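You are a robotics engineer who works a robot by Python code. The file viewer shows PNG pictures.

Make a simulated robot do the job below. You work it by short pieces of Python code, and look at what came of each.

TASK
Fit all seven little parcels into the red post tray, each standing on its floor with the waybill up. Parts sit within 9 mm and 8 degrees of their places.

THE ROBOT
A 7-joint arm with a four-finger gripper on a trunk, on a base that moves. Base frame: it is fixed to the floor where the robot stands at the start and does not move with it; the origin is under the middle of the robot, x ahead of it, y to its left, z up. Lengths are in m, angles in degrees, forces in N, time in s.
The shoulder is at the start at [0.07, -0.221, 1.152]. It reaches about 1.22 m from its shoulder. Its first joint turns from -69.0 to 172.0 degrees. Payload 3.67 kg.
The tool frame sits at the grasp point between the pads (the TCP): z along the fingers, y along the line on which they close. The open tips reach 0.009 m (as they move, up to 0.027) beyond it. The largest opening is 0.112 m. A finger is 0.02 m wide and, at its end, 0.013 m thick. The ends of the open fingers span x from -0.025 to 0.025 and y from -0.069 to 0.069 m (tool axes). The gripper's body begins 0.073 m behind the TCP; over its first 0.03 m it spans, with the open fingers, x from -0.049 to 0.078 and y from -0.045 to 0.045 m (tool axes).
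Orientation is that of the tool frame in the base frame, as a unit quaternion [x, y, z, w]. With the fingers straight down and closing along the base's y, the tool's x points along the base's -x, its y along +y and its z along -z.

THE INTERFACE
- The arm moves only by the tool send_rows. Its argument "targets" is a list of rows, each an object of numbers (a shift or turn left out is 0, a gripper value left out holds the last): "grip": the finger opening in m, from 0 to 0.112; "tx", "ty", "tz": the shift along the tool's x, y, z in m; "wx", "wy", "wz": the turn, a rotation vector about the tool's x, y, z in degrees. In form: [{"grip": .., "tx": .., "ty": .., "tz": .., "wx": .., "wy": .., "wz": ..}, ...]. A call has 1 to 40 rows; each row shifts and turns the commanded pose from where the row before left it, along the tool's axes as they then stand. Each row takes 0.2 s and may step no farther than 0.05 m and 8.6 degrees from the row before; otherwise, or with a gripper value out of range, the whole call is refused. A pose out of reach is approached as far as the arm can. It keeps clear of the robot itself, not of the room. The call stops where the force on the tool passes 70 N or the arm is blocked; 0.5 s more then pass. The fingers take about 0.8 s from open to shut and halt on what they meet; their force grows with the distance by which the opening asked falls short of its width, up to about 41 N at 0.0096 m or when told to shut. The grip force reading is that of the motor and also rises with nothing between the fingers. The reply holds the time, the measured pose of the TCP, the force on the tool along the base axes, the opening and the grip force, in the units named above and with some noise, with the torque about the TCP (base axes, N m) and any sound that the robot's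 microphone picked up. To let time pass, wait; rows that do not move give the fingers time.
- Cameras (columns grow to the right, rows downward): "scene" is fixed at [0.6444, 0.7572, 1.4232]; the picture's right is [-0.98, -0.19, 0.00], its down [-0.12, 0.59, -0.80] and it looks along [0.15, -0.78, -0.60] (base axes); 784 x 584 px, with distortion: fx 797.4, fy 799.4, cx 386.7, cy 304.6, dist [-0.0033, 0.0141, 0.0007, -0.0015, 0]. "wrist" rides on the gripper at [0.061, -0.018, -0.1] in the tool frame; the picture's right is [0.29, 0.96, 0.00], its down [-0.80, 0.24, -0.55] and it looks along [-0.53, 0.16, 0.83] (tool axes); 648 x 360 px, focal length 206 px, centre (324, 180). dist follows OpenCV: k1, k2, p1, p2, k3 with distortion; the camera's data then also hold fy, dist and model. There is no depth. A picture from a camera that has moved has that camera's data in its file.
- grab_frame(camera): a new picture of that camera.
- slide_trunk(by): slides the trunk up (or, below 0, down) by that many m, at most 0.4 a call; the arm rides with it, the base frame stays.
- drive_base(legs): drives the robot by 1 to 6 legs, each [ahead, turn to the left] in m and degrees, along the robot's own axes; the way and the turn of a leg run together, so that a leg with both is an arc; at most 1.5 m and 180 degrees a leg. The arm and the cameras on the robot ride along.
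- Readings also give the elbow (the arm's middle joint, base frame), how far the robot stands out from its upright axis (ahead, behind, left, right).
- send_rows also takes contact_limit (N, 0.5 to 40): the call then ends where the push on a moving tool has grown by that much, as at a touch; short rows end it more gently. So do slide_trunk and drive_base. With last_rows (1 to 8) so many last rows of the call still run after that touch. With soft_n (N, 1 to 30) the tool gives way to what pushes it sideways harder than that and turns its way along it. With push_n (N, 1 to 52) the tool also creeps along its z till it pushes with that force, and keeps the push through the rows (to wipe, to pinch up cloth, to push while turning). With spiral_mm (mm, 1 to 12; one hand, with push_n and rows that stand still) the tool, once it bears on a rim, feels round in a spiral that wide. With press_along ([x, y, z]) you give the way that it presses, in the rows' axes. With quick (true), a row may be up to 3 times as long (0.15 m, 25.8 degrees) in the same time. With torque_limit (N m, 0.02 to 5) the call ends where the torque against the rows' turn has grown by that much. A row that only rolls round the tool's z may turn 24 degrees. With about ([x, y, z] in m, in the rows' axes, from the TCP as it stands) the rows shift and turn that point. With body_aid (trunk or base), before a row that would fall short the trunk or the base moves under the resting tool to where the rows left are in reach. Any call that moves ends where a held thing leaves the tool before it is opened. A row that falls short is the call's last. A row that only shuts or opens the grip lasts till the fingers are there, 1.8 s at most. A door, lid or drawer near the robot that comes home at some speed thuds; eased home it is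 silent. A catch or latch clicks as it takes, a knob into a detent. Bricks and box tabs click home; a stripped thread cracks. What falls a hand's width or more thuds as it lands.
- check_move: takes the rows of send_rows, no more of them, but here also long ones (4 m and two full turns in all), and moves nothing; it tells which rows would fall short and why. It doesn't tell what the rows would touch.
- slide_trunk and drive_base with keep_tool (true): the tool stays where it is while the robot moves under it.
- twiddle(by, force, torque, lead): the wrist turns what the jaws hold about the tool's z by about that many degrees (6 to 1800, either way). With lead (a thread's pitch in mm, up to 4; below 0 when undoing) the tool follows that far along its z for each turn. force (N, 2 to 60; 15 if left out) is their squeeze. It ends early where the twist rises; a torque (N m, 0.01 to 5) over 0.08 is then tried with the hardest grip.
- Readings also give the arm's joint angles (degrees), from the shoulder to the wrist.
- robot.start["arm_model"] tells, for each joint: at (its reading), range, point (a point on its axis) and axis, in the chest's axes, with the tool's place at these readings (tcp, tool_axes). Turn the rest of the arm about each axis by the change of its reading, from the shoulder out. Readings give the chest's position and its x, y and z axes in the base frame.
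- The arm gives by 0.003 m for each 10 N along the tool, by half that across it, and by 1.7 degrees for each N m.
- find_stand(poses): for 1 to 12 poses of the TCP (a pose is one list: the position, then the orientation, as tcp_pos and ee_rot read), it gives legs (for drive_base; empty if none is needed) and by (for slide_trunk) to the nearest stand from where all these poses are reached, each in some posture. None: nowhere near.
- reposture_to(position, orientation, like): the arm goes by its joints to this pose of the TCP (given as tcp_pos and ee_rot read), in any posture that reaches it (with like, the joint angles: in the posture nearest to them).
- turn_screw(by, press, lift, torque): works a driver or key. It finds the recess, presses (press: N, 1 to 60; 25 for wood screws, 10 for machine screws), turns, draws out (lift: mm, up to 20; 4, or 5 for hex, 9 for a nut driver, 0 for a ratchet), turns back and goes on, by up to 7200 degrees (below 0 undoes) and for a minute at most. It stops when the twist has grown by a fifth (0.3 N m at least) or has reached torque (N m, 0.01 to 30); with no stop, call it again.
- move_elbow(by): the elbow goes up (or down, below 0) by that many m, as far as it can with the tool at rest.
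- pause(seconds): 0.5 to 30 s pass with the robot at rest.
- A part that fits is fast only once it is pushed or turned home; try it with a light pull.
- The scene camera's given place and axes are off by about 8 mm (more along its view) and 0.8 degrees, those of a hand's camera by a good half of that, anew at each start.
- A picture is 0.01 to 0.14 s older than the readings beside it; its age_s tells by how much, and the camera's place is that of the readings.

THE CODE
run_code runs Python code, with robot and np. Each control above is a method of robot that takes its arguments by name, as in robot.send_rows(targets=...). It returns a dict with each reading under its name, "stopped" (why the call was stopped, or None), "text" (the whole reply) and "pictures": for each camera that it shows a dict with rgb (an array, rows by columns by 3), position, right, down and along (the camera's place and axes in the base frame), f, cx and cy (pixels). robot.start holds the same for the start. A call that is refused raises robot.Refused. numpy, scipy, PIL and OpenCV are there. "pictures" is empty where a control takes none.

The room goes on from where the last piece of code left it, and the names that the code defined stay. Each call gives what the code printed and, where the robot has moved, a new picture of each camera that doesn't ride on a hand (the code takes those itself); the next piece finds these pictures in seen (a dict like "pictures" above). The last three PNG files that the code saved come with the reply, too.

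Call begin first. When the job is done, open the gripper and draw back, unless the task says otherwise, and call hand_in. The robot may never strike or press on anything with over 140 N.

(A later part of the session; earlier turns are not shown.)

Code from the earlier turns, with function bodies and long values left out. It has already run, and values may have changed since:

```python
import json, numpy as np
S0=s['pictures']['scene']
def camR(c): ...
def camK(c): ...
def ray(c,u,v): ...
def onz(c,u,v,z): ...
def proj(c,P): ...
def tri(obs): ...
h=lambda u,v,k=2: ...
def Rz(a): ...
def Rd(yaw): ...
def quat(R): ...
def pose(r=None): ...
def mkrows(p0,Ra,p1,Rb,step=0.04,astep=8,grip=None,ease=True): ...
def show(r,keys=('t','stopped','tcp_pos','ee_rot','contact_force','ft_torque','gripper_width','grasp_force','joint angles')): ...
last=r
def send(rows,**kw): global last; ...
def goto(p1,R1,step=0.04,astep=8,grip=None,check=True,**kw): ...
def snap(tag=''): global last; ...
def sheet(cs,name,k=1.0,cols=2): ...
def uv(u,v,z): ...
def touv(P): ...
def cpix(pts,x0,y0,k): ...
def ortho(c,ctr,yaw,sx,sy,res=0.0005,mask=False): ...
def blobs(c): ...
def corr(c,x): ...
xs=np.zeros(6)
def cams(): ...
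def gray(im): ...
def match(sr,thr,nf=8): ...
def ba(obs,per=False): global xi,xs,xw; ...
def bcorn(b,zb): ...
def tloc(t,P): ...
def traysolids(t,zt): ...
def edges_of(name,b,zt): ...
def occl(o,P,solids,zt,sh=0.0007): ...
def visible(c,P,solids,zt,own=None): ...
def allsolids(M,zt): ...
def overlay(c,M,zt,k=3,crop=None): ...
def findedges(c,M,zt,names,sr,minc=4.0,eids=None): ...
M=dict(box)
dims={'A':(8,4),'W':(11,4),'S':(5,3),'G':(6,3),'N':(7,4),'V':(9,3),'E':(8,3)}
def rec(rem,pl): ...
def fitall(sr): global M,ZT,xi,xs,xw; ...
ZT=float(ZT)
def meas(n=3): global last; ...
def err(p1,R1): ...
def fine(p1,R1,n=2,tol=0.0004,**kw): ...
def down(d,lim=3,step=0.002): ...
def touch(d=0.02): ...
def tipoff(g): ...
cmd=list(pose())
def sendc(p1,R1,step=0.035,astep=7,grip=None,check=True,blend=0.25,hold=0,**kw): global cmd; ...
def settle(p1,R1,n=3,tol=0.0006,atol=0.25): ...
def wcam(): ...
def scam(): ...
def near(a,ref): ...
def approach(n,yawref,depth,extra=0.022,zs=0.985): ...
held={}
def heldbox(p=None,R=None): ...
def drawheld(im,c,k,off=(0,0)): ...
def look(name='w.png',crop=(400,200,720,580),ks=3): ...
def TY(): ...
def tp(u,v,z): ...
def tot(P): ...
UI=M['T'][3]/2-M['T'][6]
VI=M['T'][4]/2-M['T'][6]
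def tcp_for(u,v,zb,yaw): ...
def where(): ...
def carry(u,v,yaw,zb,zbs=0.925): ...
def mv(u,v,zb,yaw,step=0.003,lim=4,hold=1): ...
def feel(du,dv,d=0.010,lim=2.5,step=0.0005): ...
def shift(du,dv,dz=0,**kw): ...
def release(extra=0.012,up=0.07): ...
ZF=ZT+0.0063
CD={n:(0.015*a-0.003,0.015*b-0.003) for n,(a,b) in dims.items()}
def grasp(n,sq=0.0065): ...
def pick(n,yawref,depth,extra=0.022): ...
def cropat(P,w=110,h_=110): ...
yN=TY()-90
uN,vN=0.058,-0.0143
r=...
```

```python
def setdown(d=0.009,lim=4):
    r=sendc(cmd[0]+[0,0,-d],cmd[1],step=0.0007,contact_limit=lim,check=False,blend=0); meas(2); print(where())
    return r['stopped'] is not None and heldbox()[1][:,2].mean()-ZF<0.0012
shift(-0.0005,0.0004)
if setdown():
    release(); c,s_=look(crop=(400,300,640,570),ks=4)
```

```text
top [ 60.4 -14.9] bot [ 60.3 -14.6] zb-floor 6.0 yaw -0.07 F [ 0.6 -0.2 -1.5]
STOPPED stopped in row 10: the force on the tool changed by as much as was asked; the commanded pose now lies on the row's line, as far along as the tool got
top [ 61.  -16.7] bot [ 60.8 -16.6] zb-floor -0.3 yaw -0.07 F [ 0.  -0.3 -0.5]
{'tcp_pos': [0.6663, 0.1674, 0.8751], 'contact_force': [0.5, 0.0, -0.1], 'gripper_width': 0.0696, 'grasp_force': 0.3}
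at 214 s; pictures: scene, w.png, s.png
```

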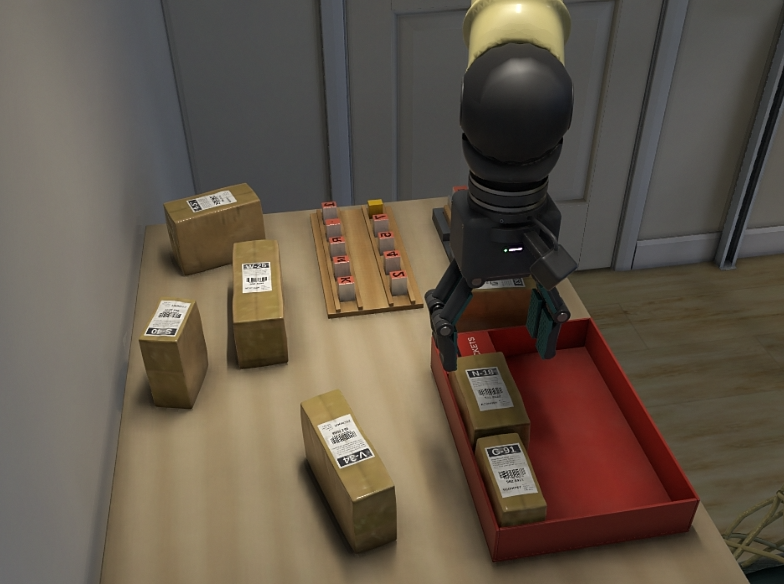

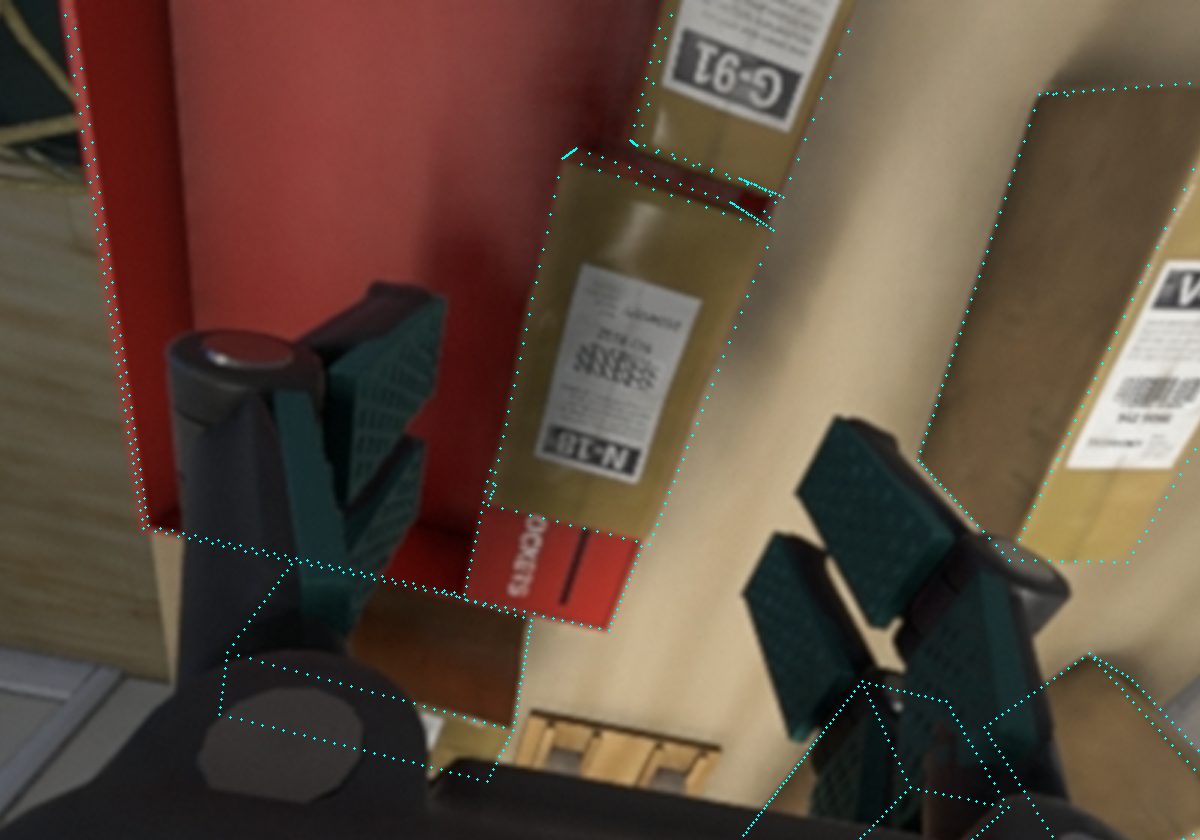

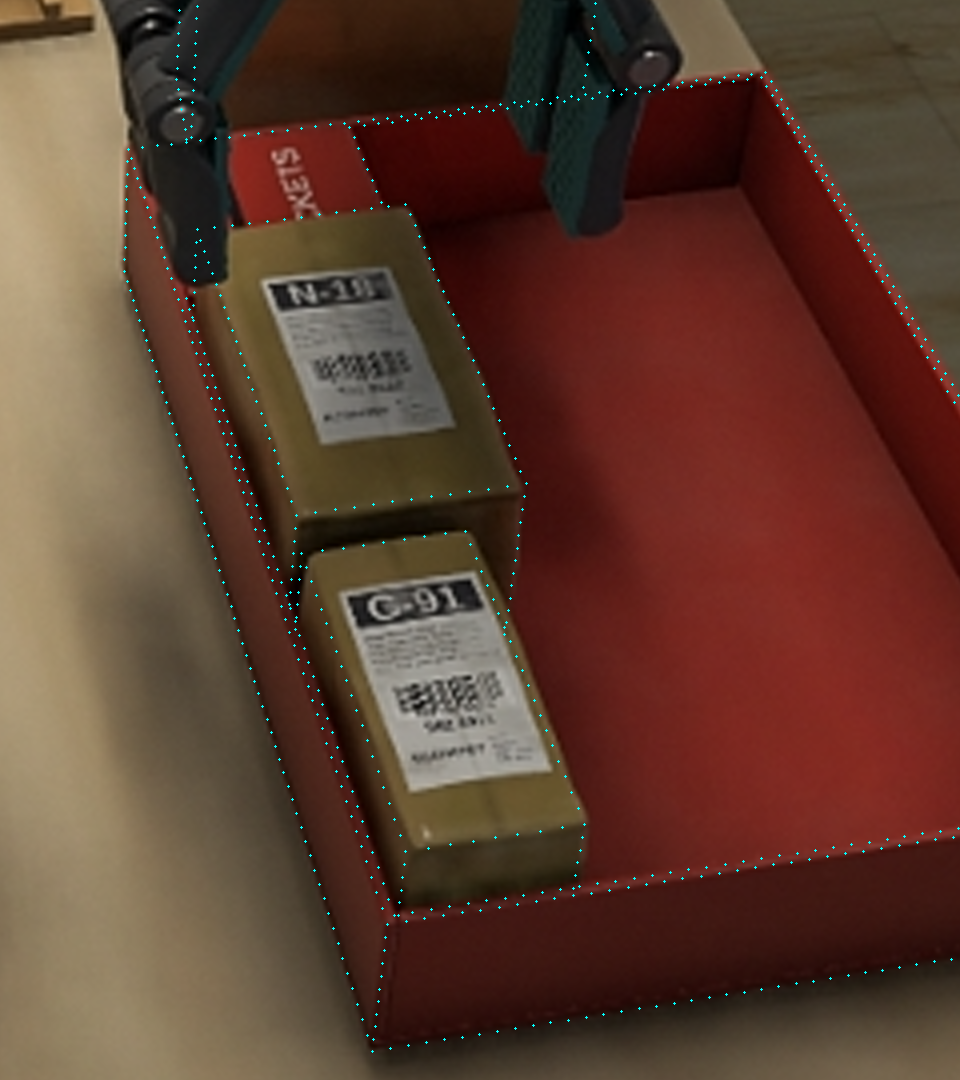

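```python
if pick('E',14,0.023,extra=0.020):
    yE=TY(); uE,vE=-0.0303,-VI+0.021+0.004
    carry(uE,vE,yE,0.852,zbs=0.90)
c,s_=look(crop=(420,220,680,480),ks=4)
```

```text
hover (array([-0.52,  0.45, -0.85]), array([-0.06, -0.22, -0.05])) [117.5, 58.1, 55.1, 130.0, 94.2, 72.7, -107.2]
(array([-0.09,  0.18, -0.15]), array([0.06, 0.22, 0.06]))
{'t': 226.4, 'stopped': None, 'tcp_pos': [0.6744, -0.0119, 0.8755], 'ee_rot': [-0.121, 0.993, 0.0, 0.002], 'contact_force': [-0.8, 1.1, 1.2], 'ft_torque': [0.01, -0.02, -0.03], 'gripper_width': 0.0424, 'grasp_force': 26.2, 'joint angles': [113.4, 58.1, 54.8, 129.8, 89.8, 70.7, -106.0]}
top centre in tool [0.0016 0.0008 0.0053]
{'t': 228.9, 'stopped': None, 'tcp_pos': [0.6728, -0.01205, 0.90585], 'ee_rot': [0.12095803484160218, -0.9926556082455449, 0.0, -0.0019993063610182172], 'contact_force': [0.55, 0.15, -1.15], 'ft_torque': [-0.005, -0.005, -0.03], 'gripper_width': 0.0424, 'grasp_force': 26.1, 'joint angles': [116.1, 58.5, 55.8, 130.2, 92.8, 72.7, -106.7]}
(array([ 0.08, -0.46,  0.4 ]), array([ 0.2 , -0.15,  0.03])) [116.7, 49.6, 59.3, 134.0, 95.9, 71.6, -102.1]
top [ -30.4 -102.3] bot [ -30.6 -102.6] zb-floor 45.8 yaw -0.03 F [-0.1 -0.9 -1.5]
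at 236 s; pictures: scene, w.png, s.png
```

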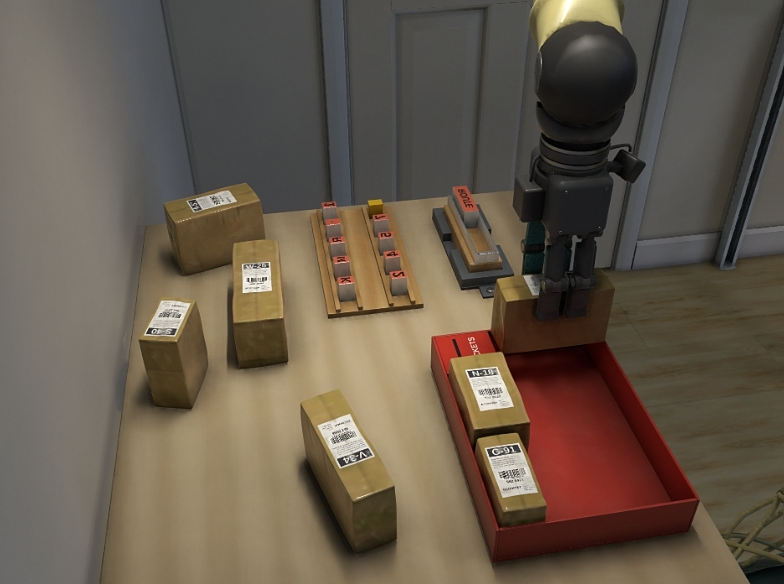

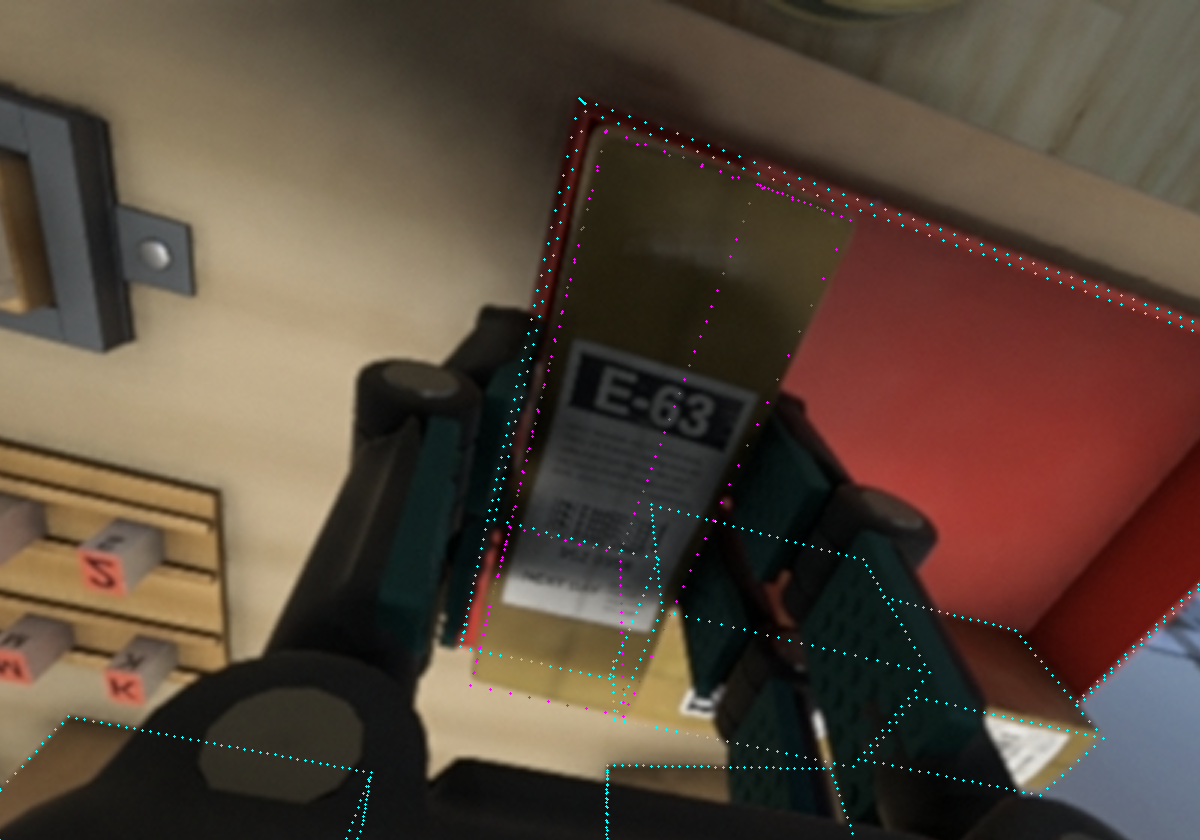

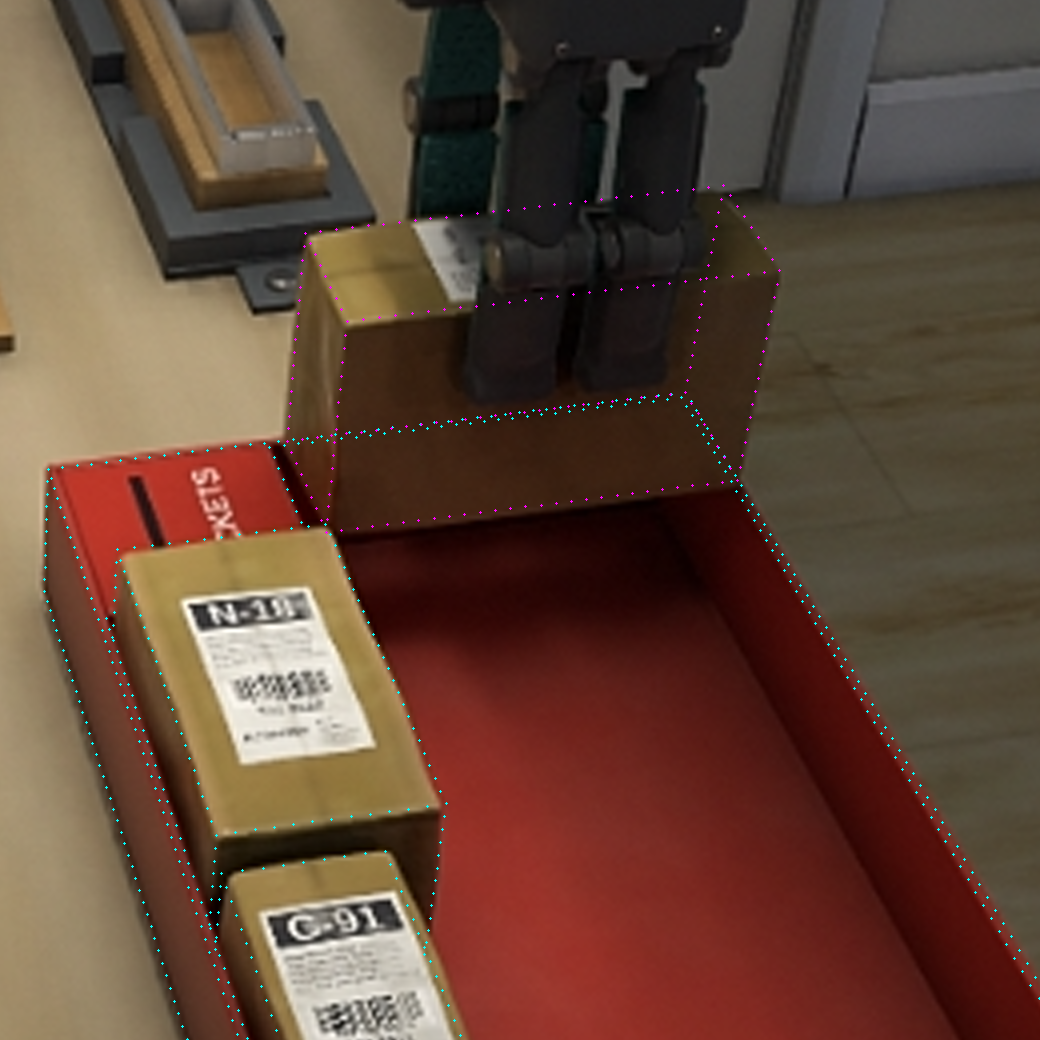

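```python
uE=-0.0300
r=mv(uE,vE,ZF+0.032,yE,step=0.001); show(last,('contact_force','ft_torque'))
if not r['stopped']: r=mv(uE,vE,ZF+0.004,yE,step=0.002); show(last,('contact_force','ft_torque'))
if not r['stopped']:
    feel(0,-1,0.008,2.8)
```

```text
top [ -30.6 -101.6] bot [ -30.7 -101.9] zb-floor 32.0 yaw -0.03 F [ 0.8  0.2 -1.6]
{'contact_force': [0.7, 0.5, -1.6], 'ft_torque': [-0.03, 0.0, -0.01]}
top [ -31.1 -103.3] bot [ -31.3 -103.4] zb-floor 3.8 yaw -0.03 F [-0.6 -0.2 -1.7]
{'contact_force': [-0.5, -0.4, -1.7], 'ft_torque': [0.02, 0.03, 0.04]}
STOPPED stopped in row 11: the force on the tool changed by as much as was asked; the commanded pose now lies on the row's line, as far along as the tool got
feel True top [ -30.5 -106.3] bot [ -30.3 -105.9] zb-floor 3.4 yaw -0.03 F [ 0.5  0.8 -1.6]
     top [ -30.4 -106.1] bot [ -30.3 -105.9] zb-floor 3.2 yaw -0.03 F [-1.   2.9 -0.8]
at 246 s; pictures: scene
```

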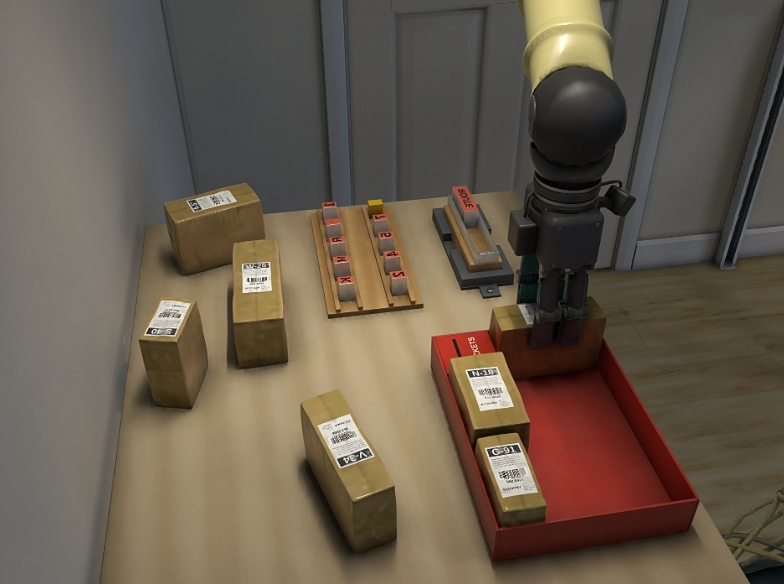

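```python
shift(0,0.0004)
if setdown():
    release(); c,s_=look('w0.png',crop=(420,260,720,570),ks=3)
    if pick('V',-54,0.025,extra=0.020):
        yV=TY(); uV,vV=-0.0215,VI-0.0212-0.0045
        carry(uV,vV,yV,0.870,zbs=0.91)
        c,s_=look(crop=(440,320,720,580),ks=4)
```

```text
top [ -30.2 -104.9] bot [ -29.9 -105.2] zb-floor 4.0 yaw 0.19 F [ 0.4  0.7 -0.6]
STOPPED stopped in row 9: the force on the tool changed by as much as was asked; the commanded pose now lies on the row's line, as far along as the tool got
top [ -30.5 -104.5] bot [ -30.2 -104.6] zb-floor 0.3 yaw 0.31 F [-0.  -0.2  1.2]
{'tcp_pos': [0.6135, 0.0506, 0.8806], 'contact_force': [-0.3, 0.0, 0.2], 'gripper_width': 0.0546, 'grasp_force': 0.1}
hover (array([ 0.12,  0.2 , -0.14]), array([-0.25, -0.07,  0.03])) [111.7, 23.5, 57.8, 96.8, 108.8, 65.8, -42.3]
(array([ 0.33, -1.48,  0.56]), array([0.17, 0.15, 0.28]))
{'t': 268.4, 'stopped': None, 'tcp_pos': [0.7849, 0.2666, 0.8765], 'ee_rot': [0.456, 0.89, 0.0, 0.002], 'contact_force': [-0.9, 0.0, 0.9], 'ft_torque': [-0.02, 0.01, 0.01], 'gripper_width': 0.0429, 'grasp_force': 26.2, 'joint angles': [109.7, 22.7, 56.5, 96.5, 106.8, 63.8, -41.4]}
top centre in tool [-0.0012  0.0007  0.0019]
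{'t': 270.9, 'stopped': None, 'tcp_pos': [0.7858, 0.26685000000000003, 0.90635], 'ee_rot': [0.4559908802735909, 0.8899822005339824, 0.0, 0.00199996000119996], 'contact_force': [-0.2, -0.25, -1.25], 'ft_torque': [-0.01, -0.015, -0.005], 'gripper_width': 0.0429, 'grasp_force': 26.8, 'joint angles': [111.6, 23.3, 57.6, 96.9, 108.3, 65.6, -41.9]}
(array([-1.05,  1.08,  0.11]), array([ 0.  ,  0.  , -0.31])) [114.3, 24.0, 67.2, 124.7, 102.1, 67.9, -87.3]
top [-20.4 101. ] bot [-20.4 101. ] zb-floor 64.1 yaw 0.31 F [ 0.3  0.4 -1.2]
at 279 s; pictures: scene, w0.png, w.png, s.png
```

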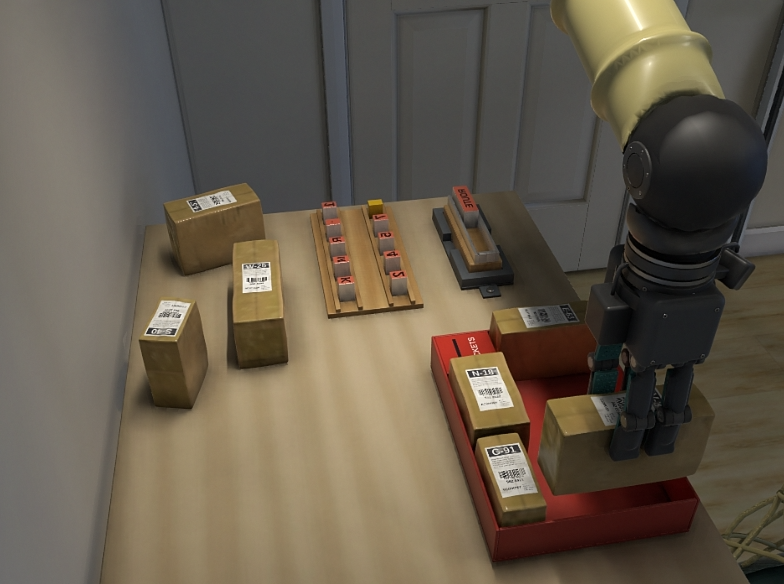

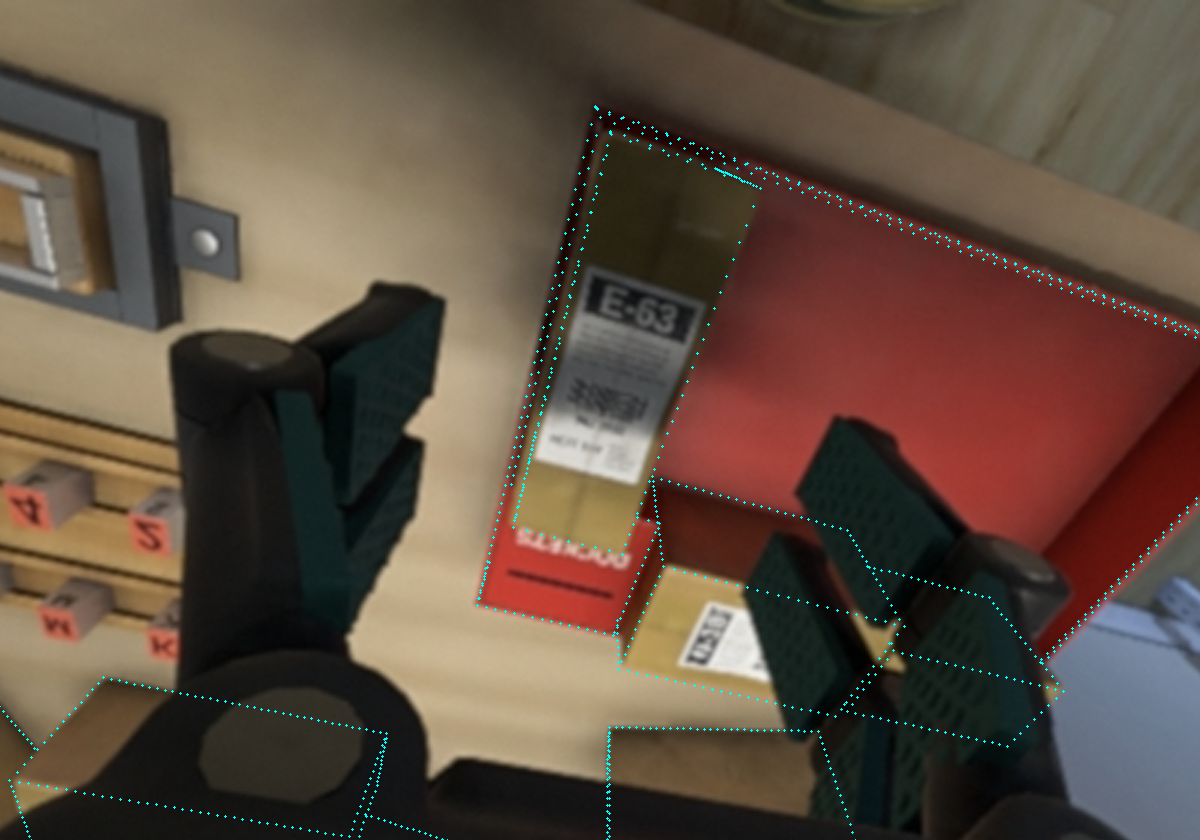

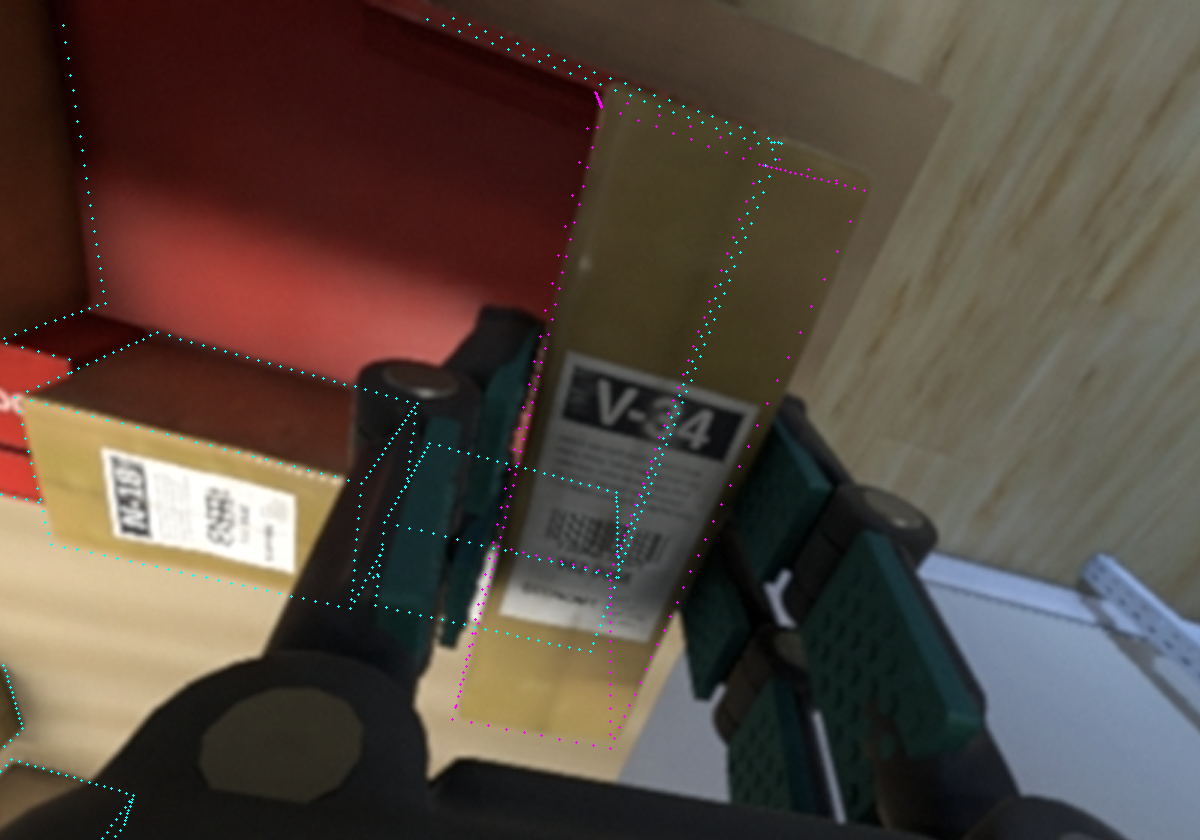

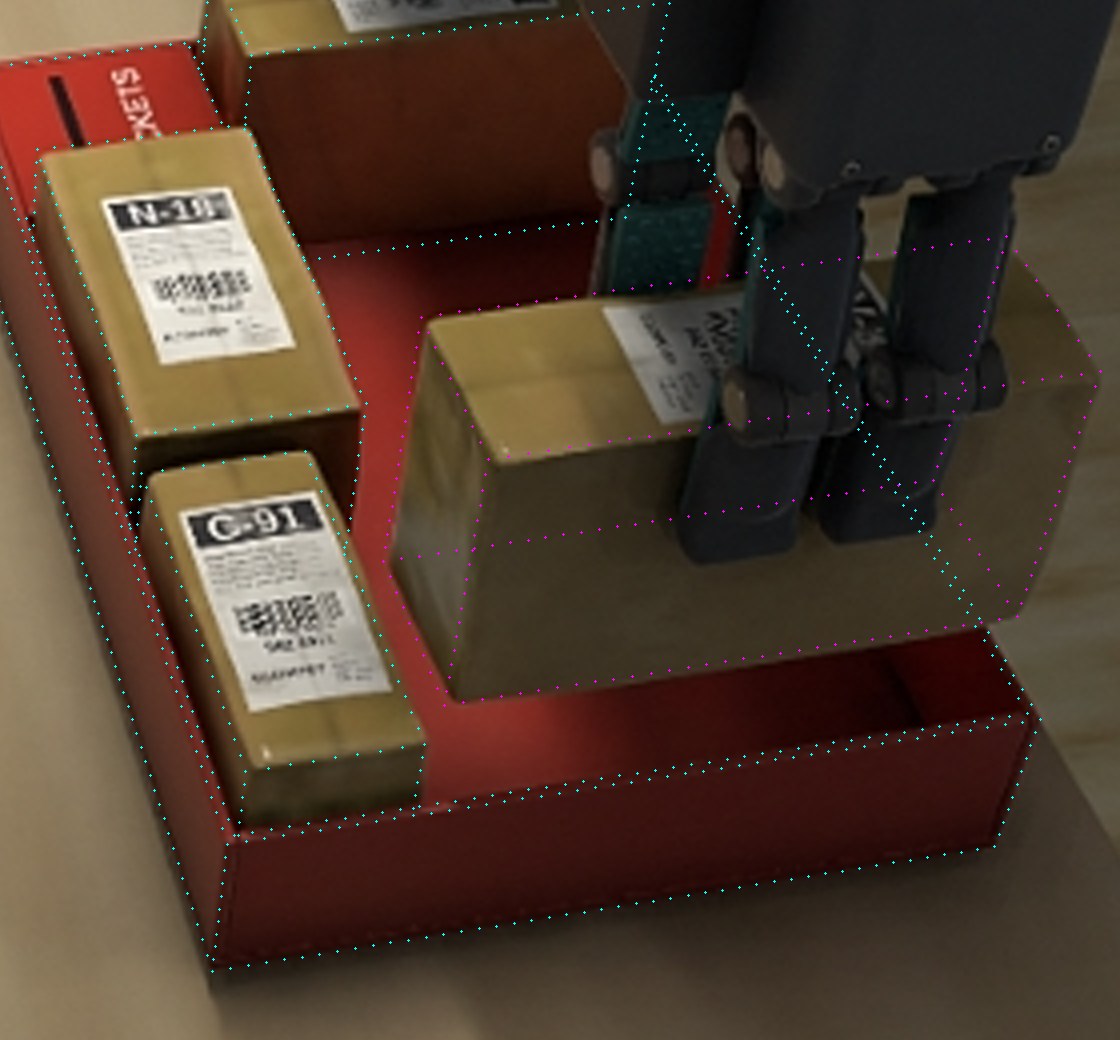

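```python
held['o'][0]+=0.0012
uV=-0.0213
r=mv(uV,vV,ZF+0.032,yV,step=0.0015); show(last,('contact_force','ft_torque'))
if not r['stopped']: r=mv(uV,vV,ZF+0.004,yV,step=0.002); show(last,('contact_force','ft_torque'))
if not r['stopped']:
    feel(0,1,0.008,2.8)
```

```text
top [-21.5 102. ] bot [-21.5 102. ] zb-floor 31.7 yaw 0.31 F [ 0.5  0.5 -2.2]
{'contact_force': [0.3, 0.6, -2.2], 'ft_torque': [-0.01, -0.02, -0.03]}
top [-18.9 101.8] bot [-18.9 101.8] zb-floor 3.7 yaw 0.31 F [-0.7 -0.6 -0.8]
{'contact_force': [-0.4, -0.8, -0.8], 'ft_torque': [0.01, -0.02, -0.03]}
STOPPED stopped in row 12: the force on the tool changed by as much as was asked; the commanded pose now lies on the row's line, as far along as the tool got
feel True top [-19.3 105.6] bot [-19.3 105.5] zb-floor 3.6 yaw 0.19 F [ 0.6 -1.1 -1.6]
     top [-19.4 105.5] bot [-19.4 105.4] zb-floor 3.6 yaw 0.19 F [-0.3 -1.  -2. ]
at 291 s; pictures: scene
```

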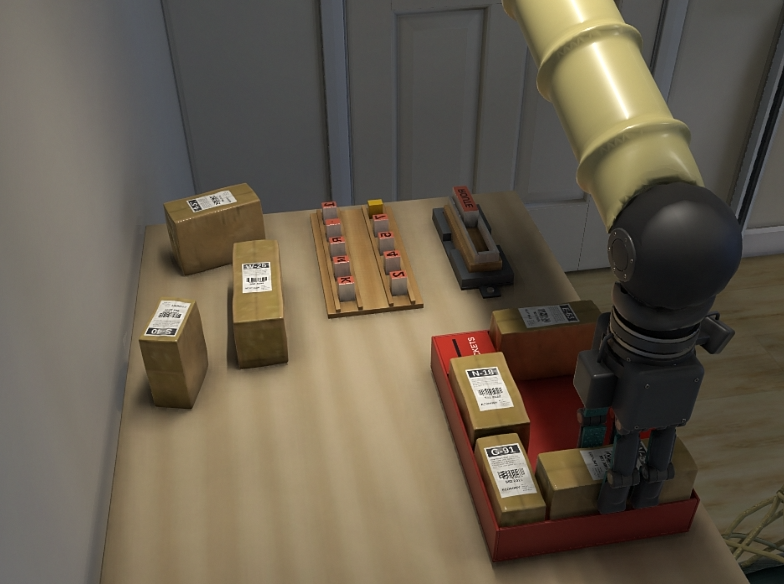

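```python
shift(-0.002,0)
if setdown():
    release(); c,s_=look('w0.png',crop=(420,260,720,570),ks=3)
    print({n:tot([*M[n][:2],0])[:2] for n in 'GNEV'})
    if pick('W',-70,0.024,extra=0.020):
        c,s_=look(crop=cropat(pose()[0]-[0,0,0.03]),ks=4)
```

```text
top [-20.5 105.8] bot [-20.5 105.8] zb-floor 3.3 yaw 0.31 F [-0.6 -1.  -1.2]
STOPPED stopped in row 6: the force on the tool changed by as much as was asked; the commanded pose now lies on the row's line, as far along as the tool got
top [-21.5 106.9] bot [-21.4 106.6] zb-floor 1.4 yaw -0.28 F [ 1.6 -2.2  0.2]
at 295 s; pictures: scene
```

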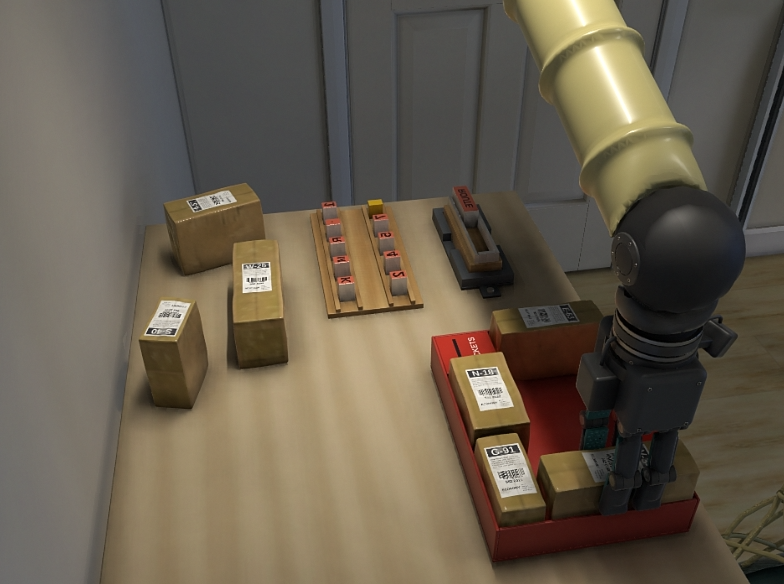

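```python
shift(0,-0.0006)
ok=setdown(0.005); print(ok); show(last)
```

```text
top [-22.  105.7] bot [-21.8 105.5] zb-floor 0.5 yaw -0.28 F [-0.5  0.4 -0.8]
STOPPED stopped in row 3: the force on the tool changed by as much as was asked; the commanded pose now lies on the row's line, as far along as the tool got
top [-22.  105.4] bot [-21.8 105.4] zb-floor -0.2 yaw -0.28 F [-0.6  0.2 -0.2]
True
{'t': 297.6, 'stopped': None, 'tcp_pos': [0.5446, 0.2513, 0.8826], 'ee_rot': [0.17994089912036462, -0.9836769151913259, 0.0, -0.0009996716617798028], 'contact_force': [-0.65, 0.0, -0.25], 'ft_torque': [-0.01, 0.0, -0.005], 'gripper_width': 0.0422, 'grasp_force': 26.8, 'joint angles': [110.0, 22.0, 63.6, 124.2, 95.6, 64.8, -84.2]}
at 298 s; pictures: scene
```

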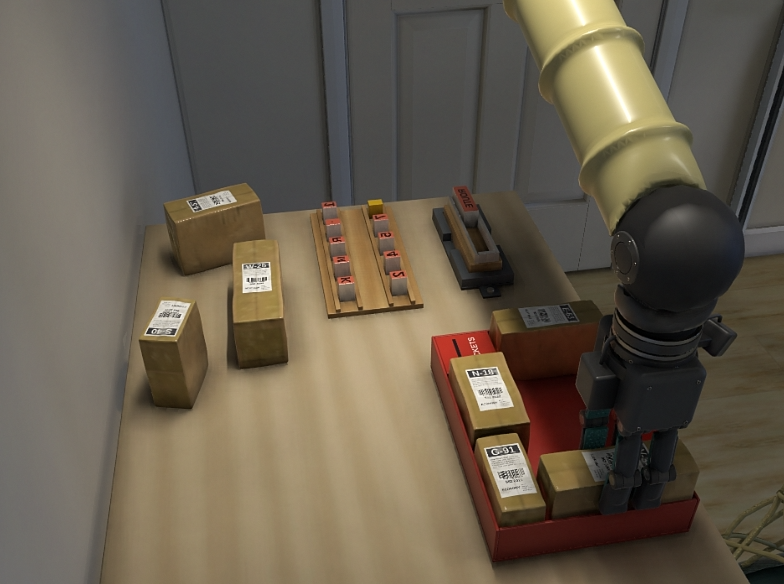

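```python
release(); c,s_=look('w0.png',crop=(420,260,720,570),ks=3)
print({n:tot([*M[n][:2],0])[:2] for n in 'GNEV'})
if pick('W',-70,0.023,extra=0.020):
    yW=TY()-90; uW,vW=-UI+0.0287+0.0045,0.0003
    carry(uW,vW,yW,0.888,zbs=0.925)
    c,s_=look(crop=(440,240,740,560),ks=4)
```

```text
{'tcp_pos': [0.5442, 0.2517, 0.8822], 'contact_force': [-1.4, 0.2, 0.1], 'gripper_width': 0.054, 'grasp_force': 0.0}
{'G': array([0.0695, 0.0837]), 'N': array([ 0.061 , -0.0167]), 'E': array([-0.0305, -0.1045]), 'V': array([-0.022 ,  0.1054])}
hover (array([-0.16,  0.33, -0.87]), array([-0.13,  0.19,  0.02])) [111.9, 41.9, 52.5, 88.5, 107.9, 68.7, -51.9]
(array([ 0.44, -0.33,  0.33]), array([-0.06,  0.1 ,  0.02]))
{'t': 314.5, 'stopped': None, 'tcp_pos': [0.9511, 0.0296, 0.8697], 'ee_rot': [0.576, 0.818, -0.003, -0.001], 'contact_force': [-0.2, -0.2, 1.5], 'ft_torque': [0.0, 0.02, -0.01], 'gripper_width': 0.0574, 'grasp_force': 24.3, 'joint angles': [109.9, 41.4, 51.9, 88.0, 107.2, 67.0, -51.7]}
top centre in tool [-0.     -0.0004  0.0031]
{'t': 317.0, 'stopped': None, 'tcp_pos': [0.95145, 0.02955, 0.89815], 'ee_rot': [0.5757386739495806, 0.8176288807131198, -0.001999092617880489, -0.001999092617880489], 'contact_force': [0.05, -0.25, -2.5], 'ft_torque': [0.025, -0.01, -0.01], 'gripper_width': 0.0574, 'grasp_force': 24.2, 'joint angles': [111.8, 41.7, 52.4, 88.3, 108.2, 69.1, -52.0]}
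(array([0.28, 0.16, 0.11]), array([-0.19, -0.13, -0.18])) [124.6, 33.8, 57.0, 134.3, 103.9, 62.4, -2.4]
top [-57.6   0.1] bot [-57.7   0.4] zb-floor 82.1 yaw 0.18 F [ 0.   0.4 -3.3]
at 326 s; pictures: scene, w0.png, w.png, s.png
```

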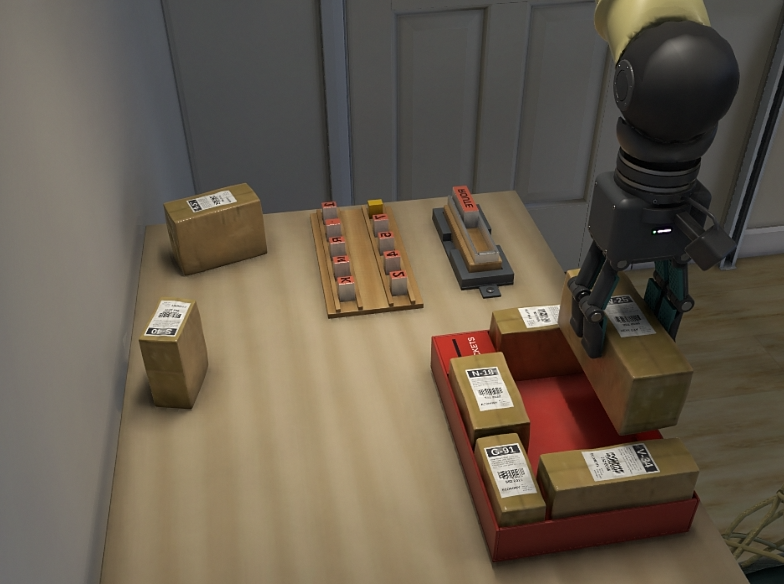

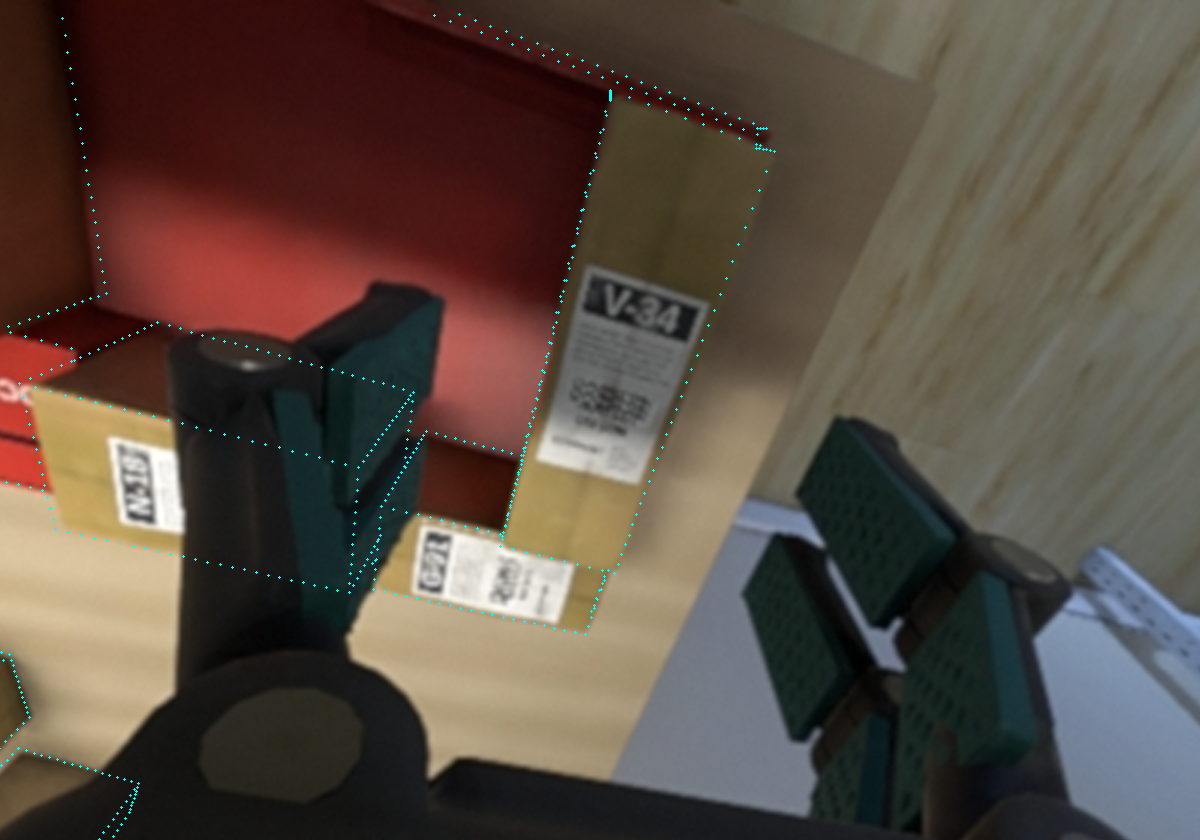

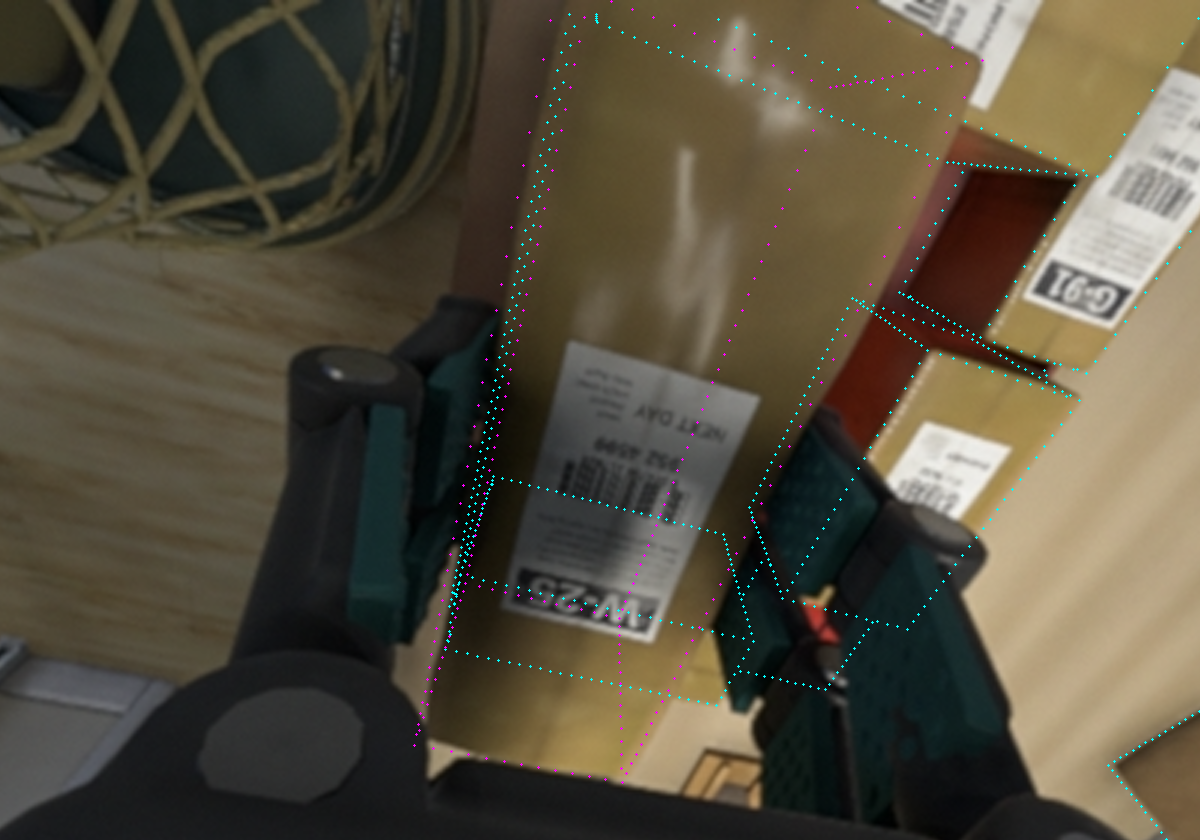

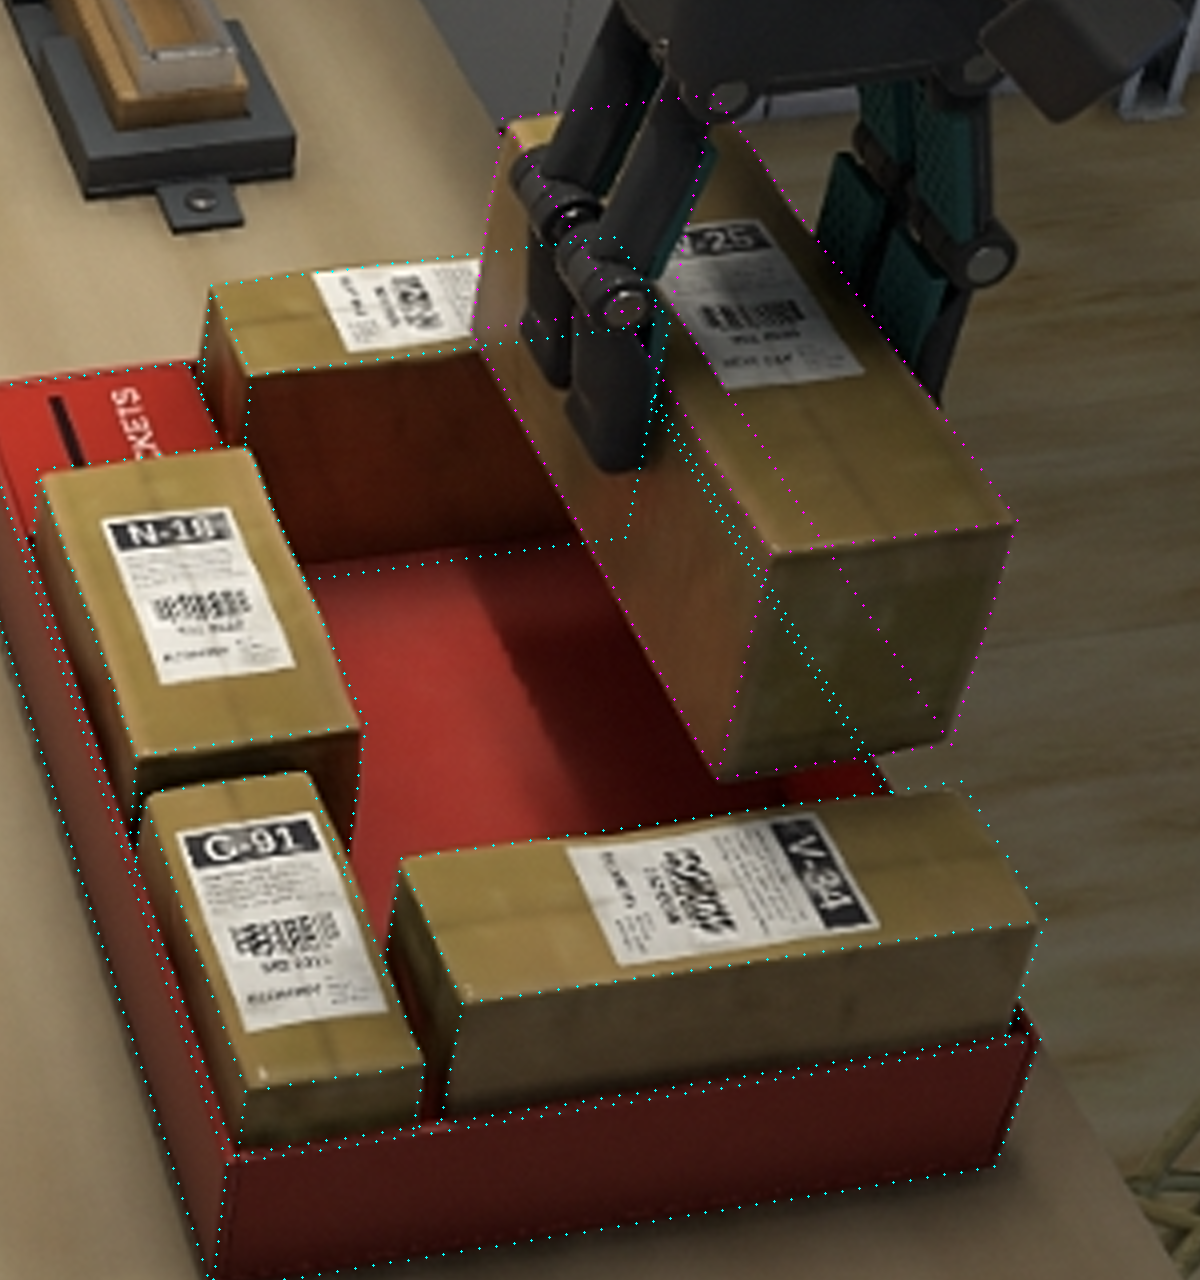

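```python
r=mv(uW,vW,ZF+0.062,yW,step=0.001); show(last,('contact_force','ft_torque'))
if not r['stopped']: r=mv(uW,vW,ZF+0.032,yW,step=0.002); show(last,('contact_force','ft_torque'))
if not r['stopped']: r=mv(uW,vW,ZF+0.004,yW,step=0.002); show(last,('contact_force','ft_torque'))
if not r['stopped']:
    feel(-1,0,0.008,2.8)
```

```text
top [-57.3   0.7] bot [-57.4   0.9] zb-floor 60.2 yaw 0.18 F [ 0.4  0.4 -2.8]
{'contact_force': [0.2, 0.5, -2.8], 'ft_torque': [0.01, 0.03, 0.02]}
top [-57.3   0.8] bot [-57.5   1. ] zb-floor 30.6 yaw 0.18 F [ 0.5  0.4 -1.4]
{'contact_force': [0.3, 0.5, -1.4], 'ft_torque': [0.02, -0.02, 0.03]}
top [-56.5   0.5] bot [-56.6   0.7] zb-floor 3.2 yaw 0.18 F [-0.9 -1.3 -2.1]
{'contact_force': [-0.4, -1.5, -2.1], 'ft_torque': [0.03, 0.01, -0.01]}
STOPPED stopped in row 12: the force on the tool changed by as much as was asked; the commanded pose now lies on the row's line, as far along as the tool got
feel True top [-60.8   1.8] bot [-60.9   2. ] zb-floor 3.9 yaw -0.07 F [ 1.1  0.4 -1.6]
     top [-60.8   1.8] bot [-60.9   2. ] zb-floor 4.0 yaw -0.07 F [ 0.8 -0.1 -1.8]
at 341 s; pictures: scene
```

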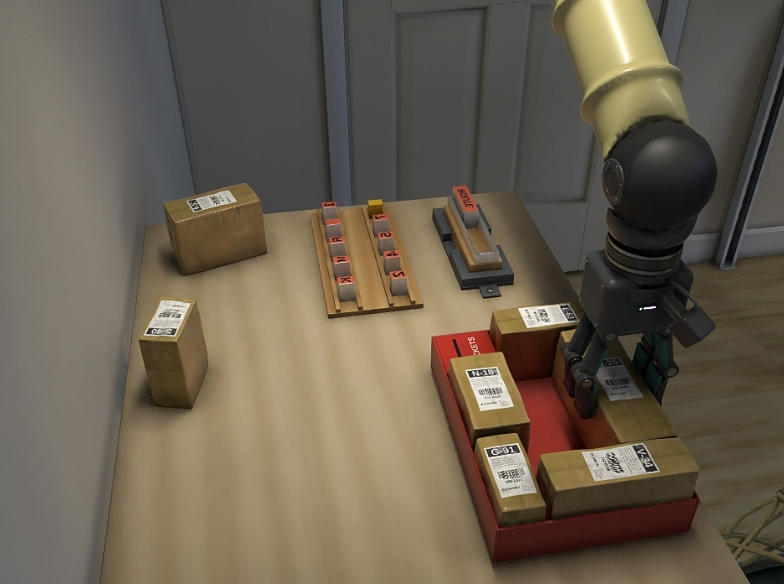

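```python
ok=setdown()
if not ok: ok=setdown(0.004)
if ok:
    release(); c,s_=look('w0.png',crop=(420,260,720,570),ks=3)
    print({n:tot([*M[n][:2],0])[:2] for n in 'GNEVW'})
    b=M['S']; yaw=near(np.degrees(b[2]),-84); RS=Rd(yaw); pS=np.array([b[0],b[1],b[5]-0.014+tipoff(0.042)])
    sendc([*cmd[0][:2],0.985],cmd[1])
    sendc(np.array([b[0],b[1],0.985])-uv(0.035,0,0),RS,grip=0.056)
    sendc(np.array([b[0],b[1],0.945])-uv(0.035,0,0),RS)
    r=sendc([b[0],b[1],0.945],RS,step=0.003,contact_limit=4); show(r); print(r['elbow'])
    c,s_=look(crop=(60,100,330,420),ks=3)
```

```text
STOPPED stopped in row 9: the force on the tool changed by as much as was asked; the commanded pose now lies on the row's line, as far along as the tool got
top [-59.3  -0.3] bot [-59.7  -0.5] zb-floor 0.5 yaw 0.02 F [-0.3 -0.1 -2. ]
{'tcp_pos': [0.5456, 0.1401, 0.8753], 'contact_force': [0.3, 0.3, 0.6], 'gripper_width': 0.0695, 'grasp_force': 0.1}
{'G': array([0.0695, 0.0837]), 'N': array([ 0.061 , -0.0167]), 'E': array([-0.0305, -0.1045]), 'V': array([-0.022 ,  0.1054]), 'W': array([-0.0593, -0.0003])}
{'t': 357.2, 'stopped': None, 'tcp_pos': [1.0019, 0.151, 0.944], 'ee_rot': [0.671, 0.741, 0.0, -0.002], 'contact_force': [0.9, 0.4, -0.3], 'ft_torque': [0.02, 0.01, 0.04], 'gripper_width': 0.0557, 'grasp_force': 0.1, 'joint angles': [109.1, 28.1, 56.2, 71.7, 114.8, 73.3, -40.9]}
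[0.7098, -0.2089, 1.2903]
at 357 s; pictures: scene, w0.png, w.png, s.png
```

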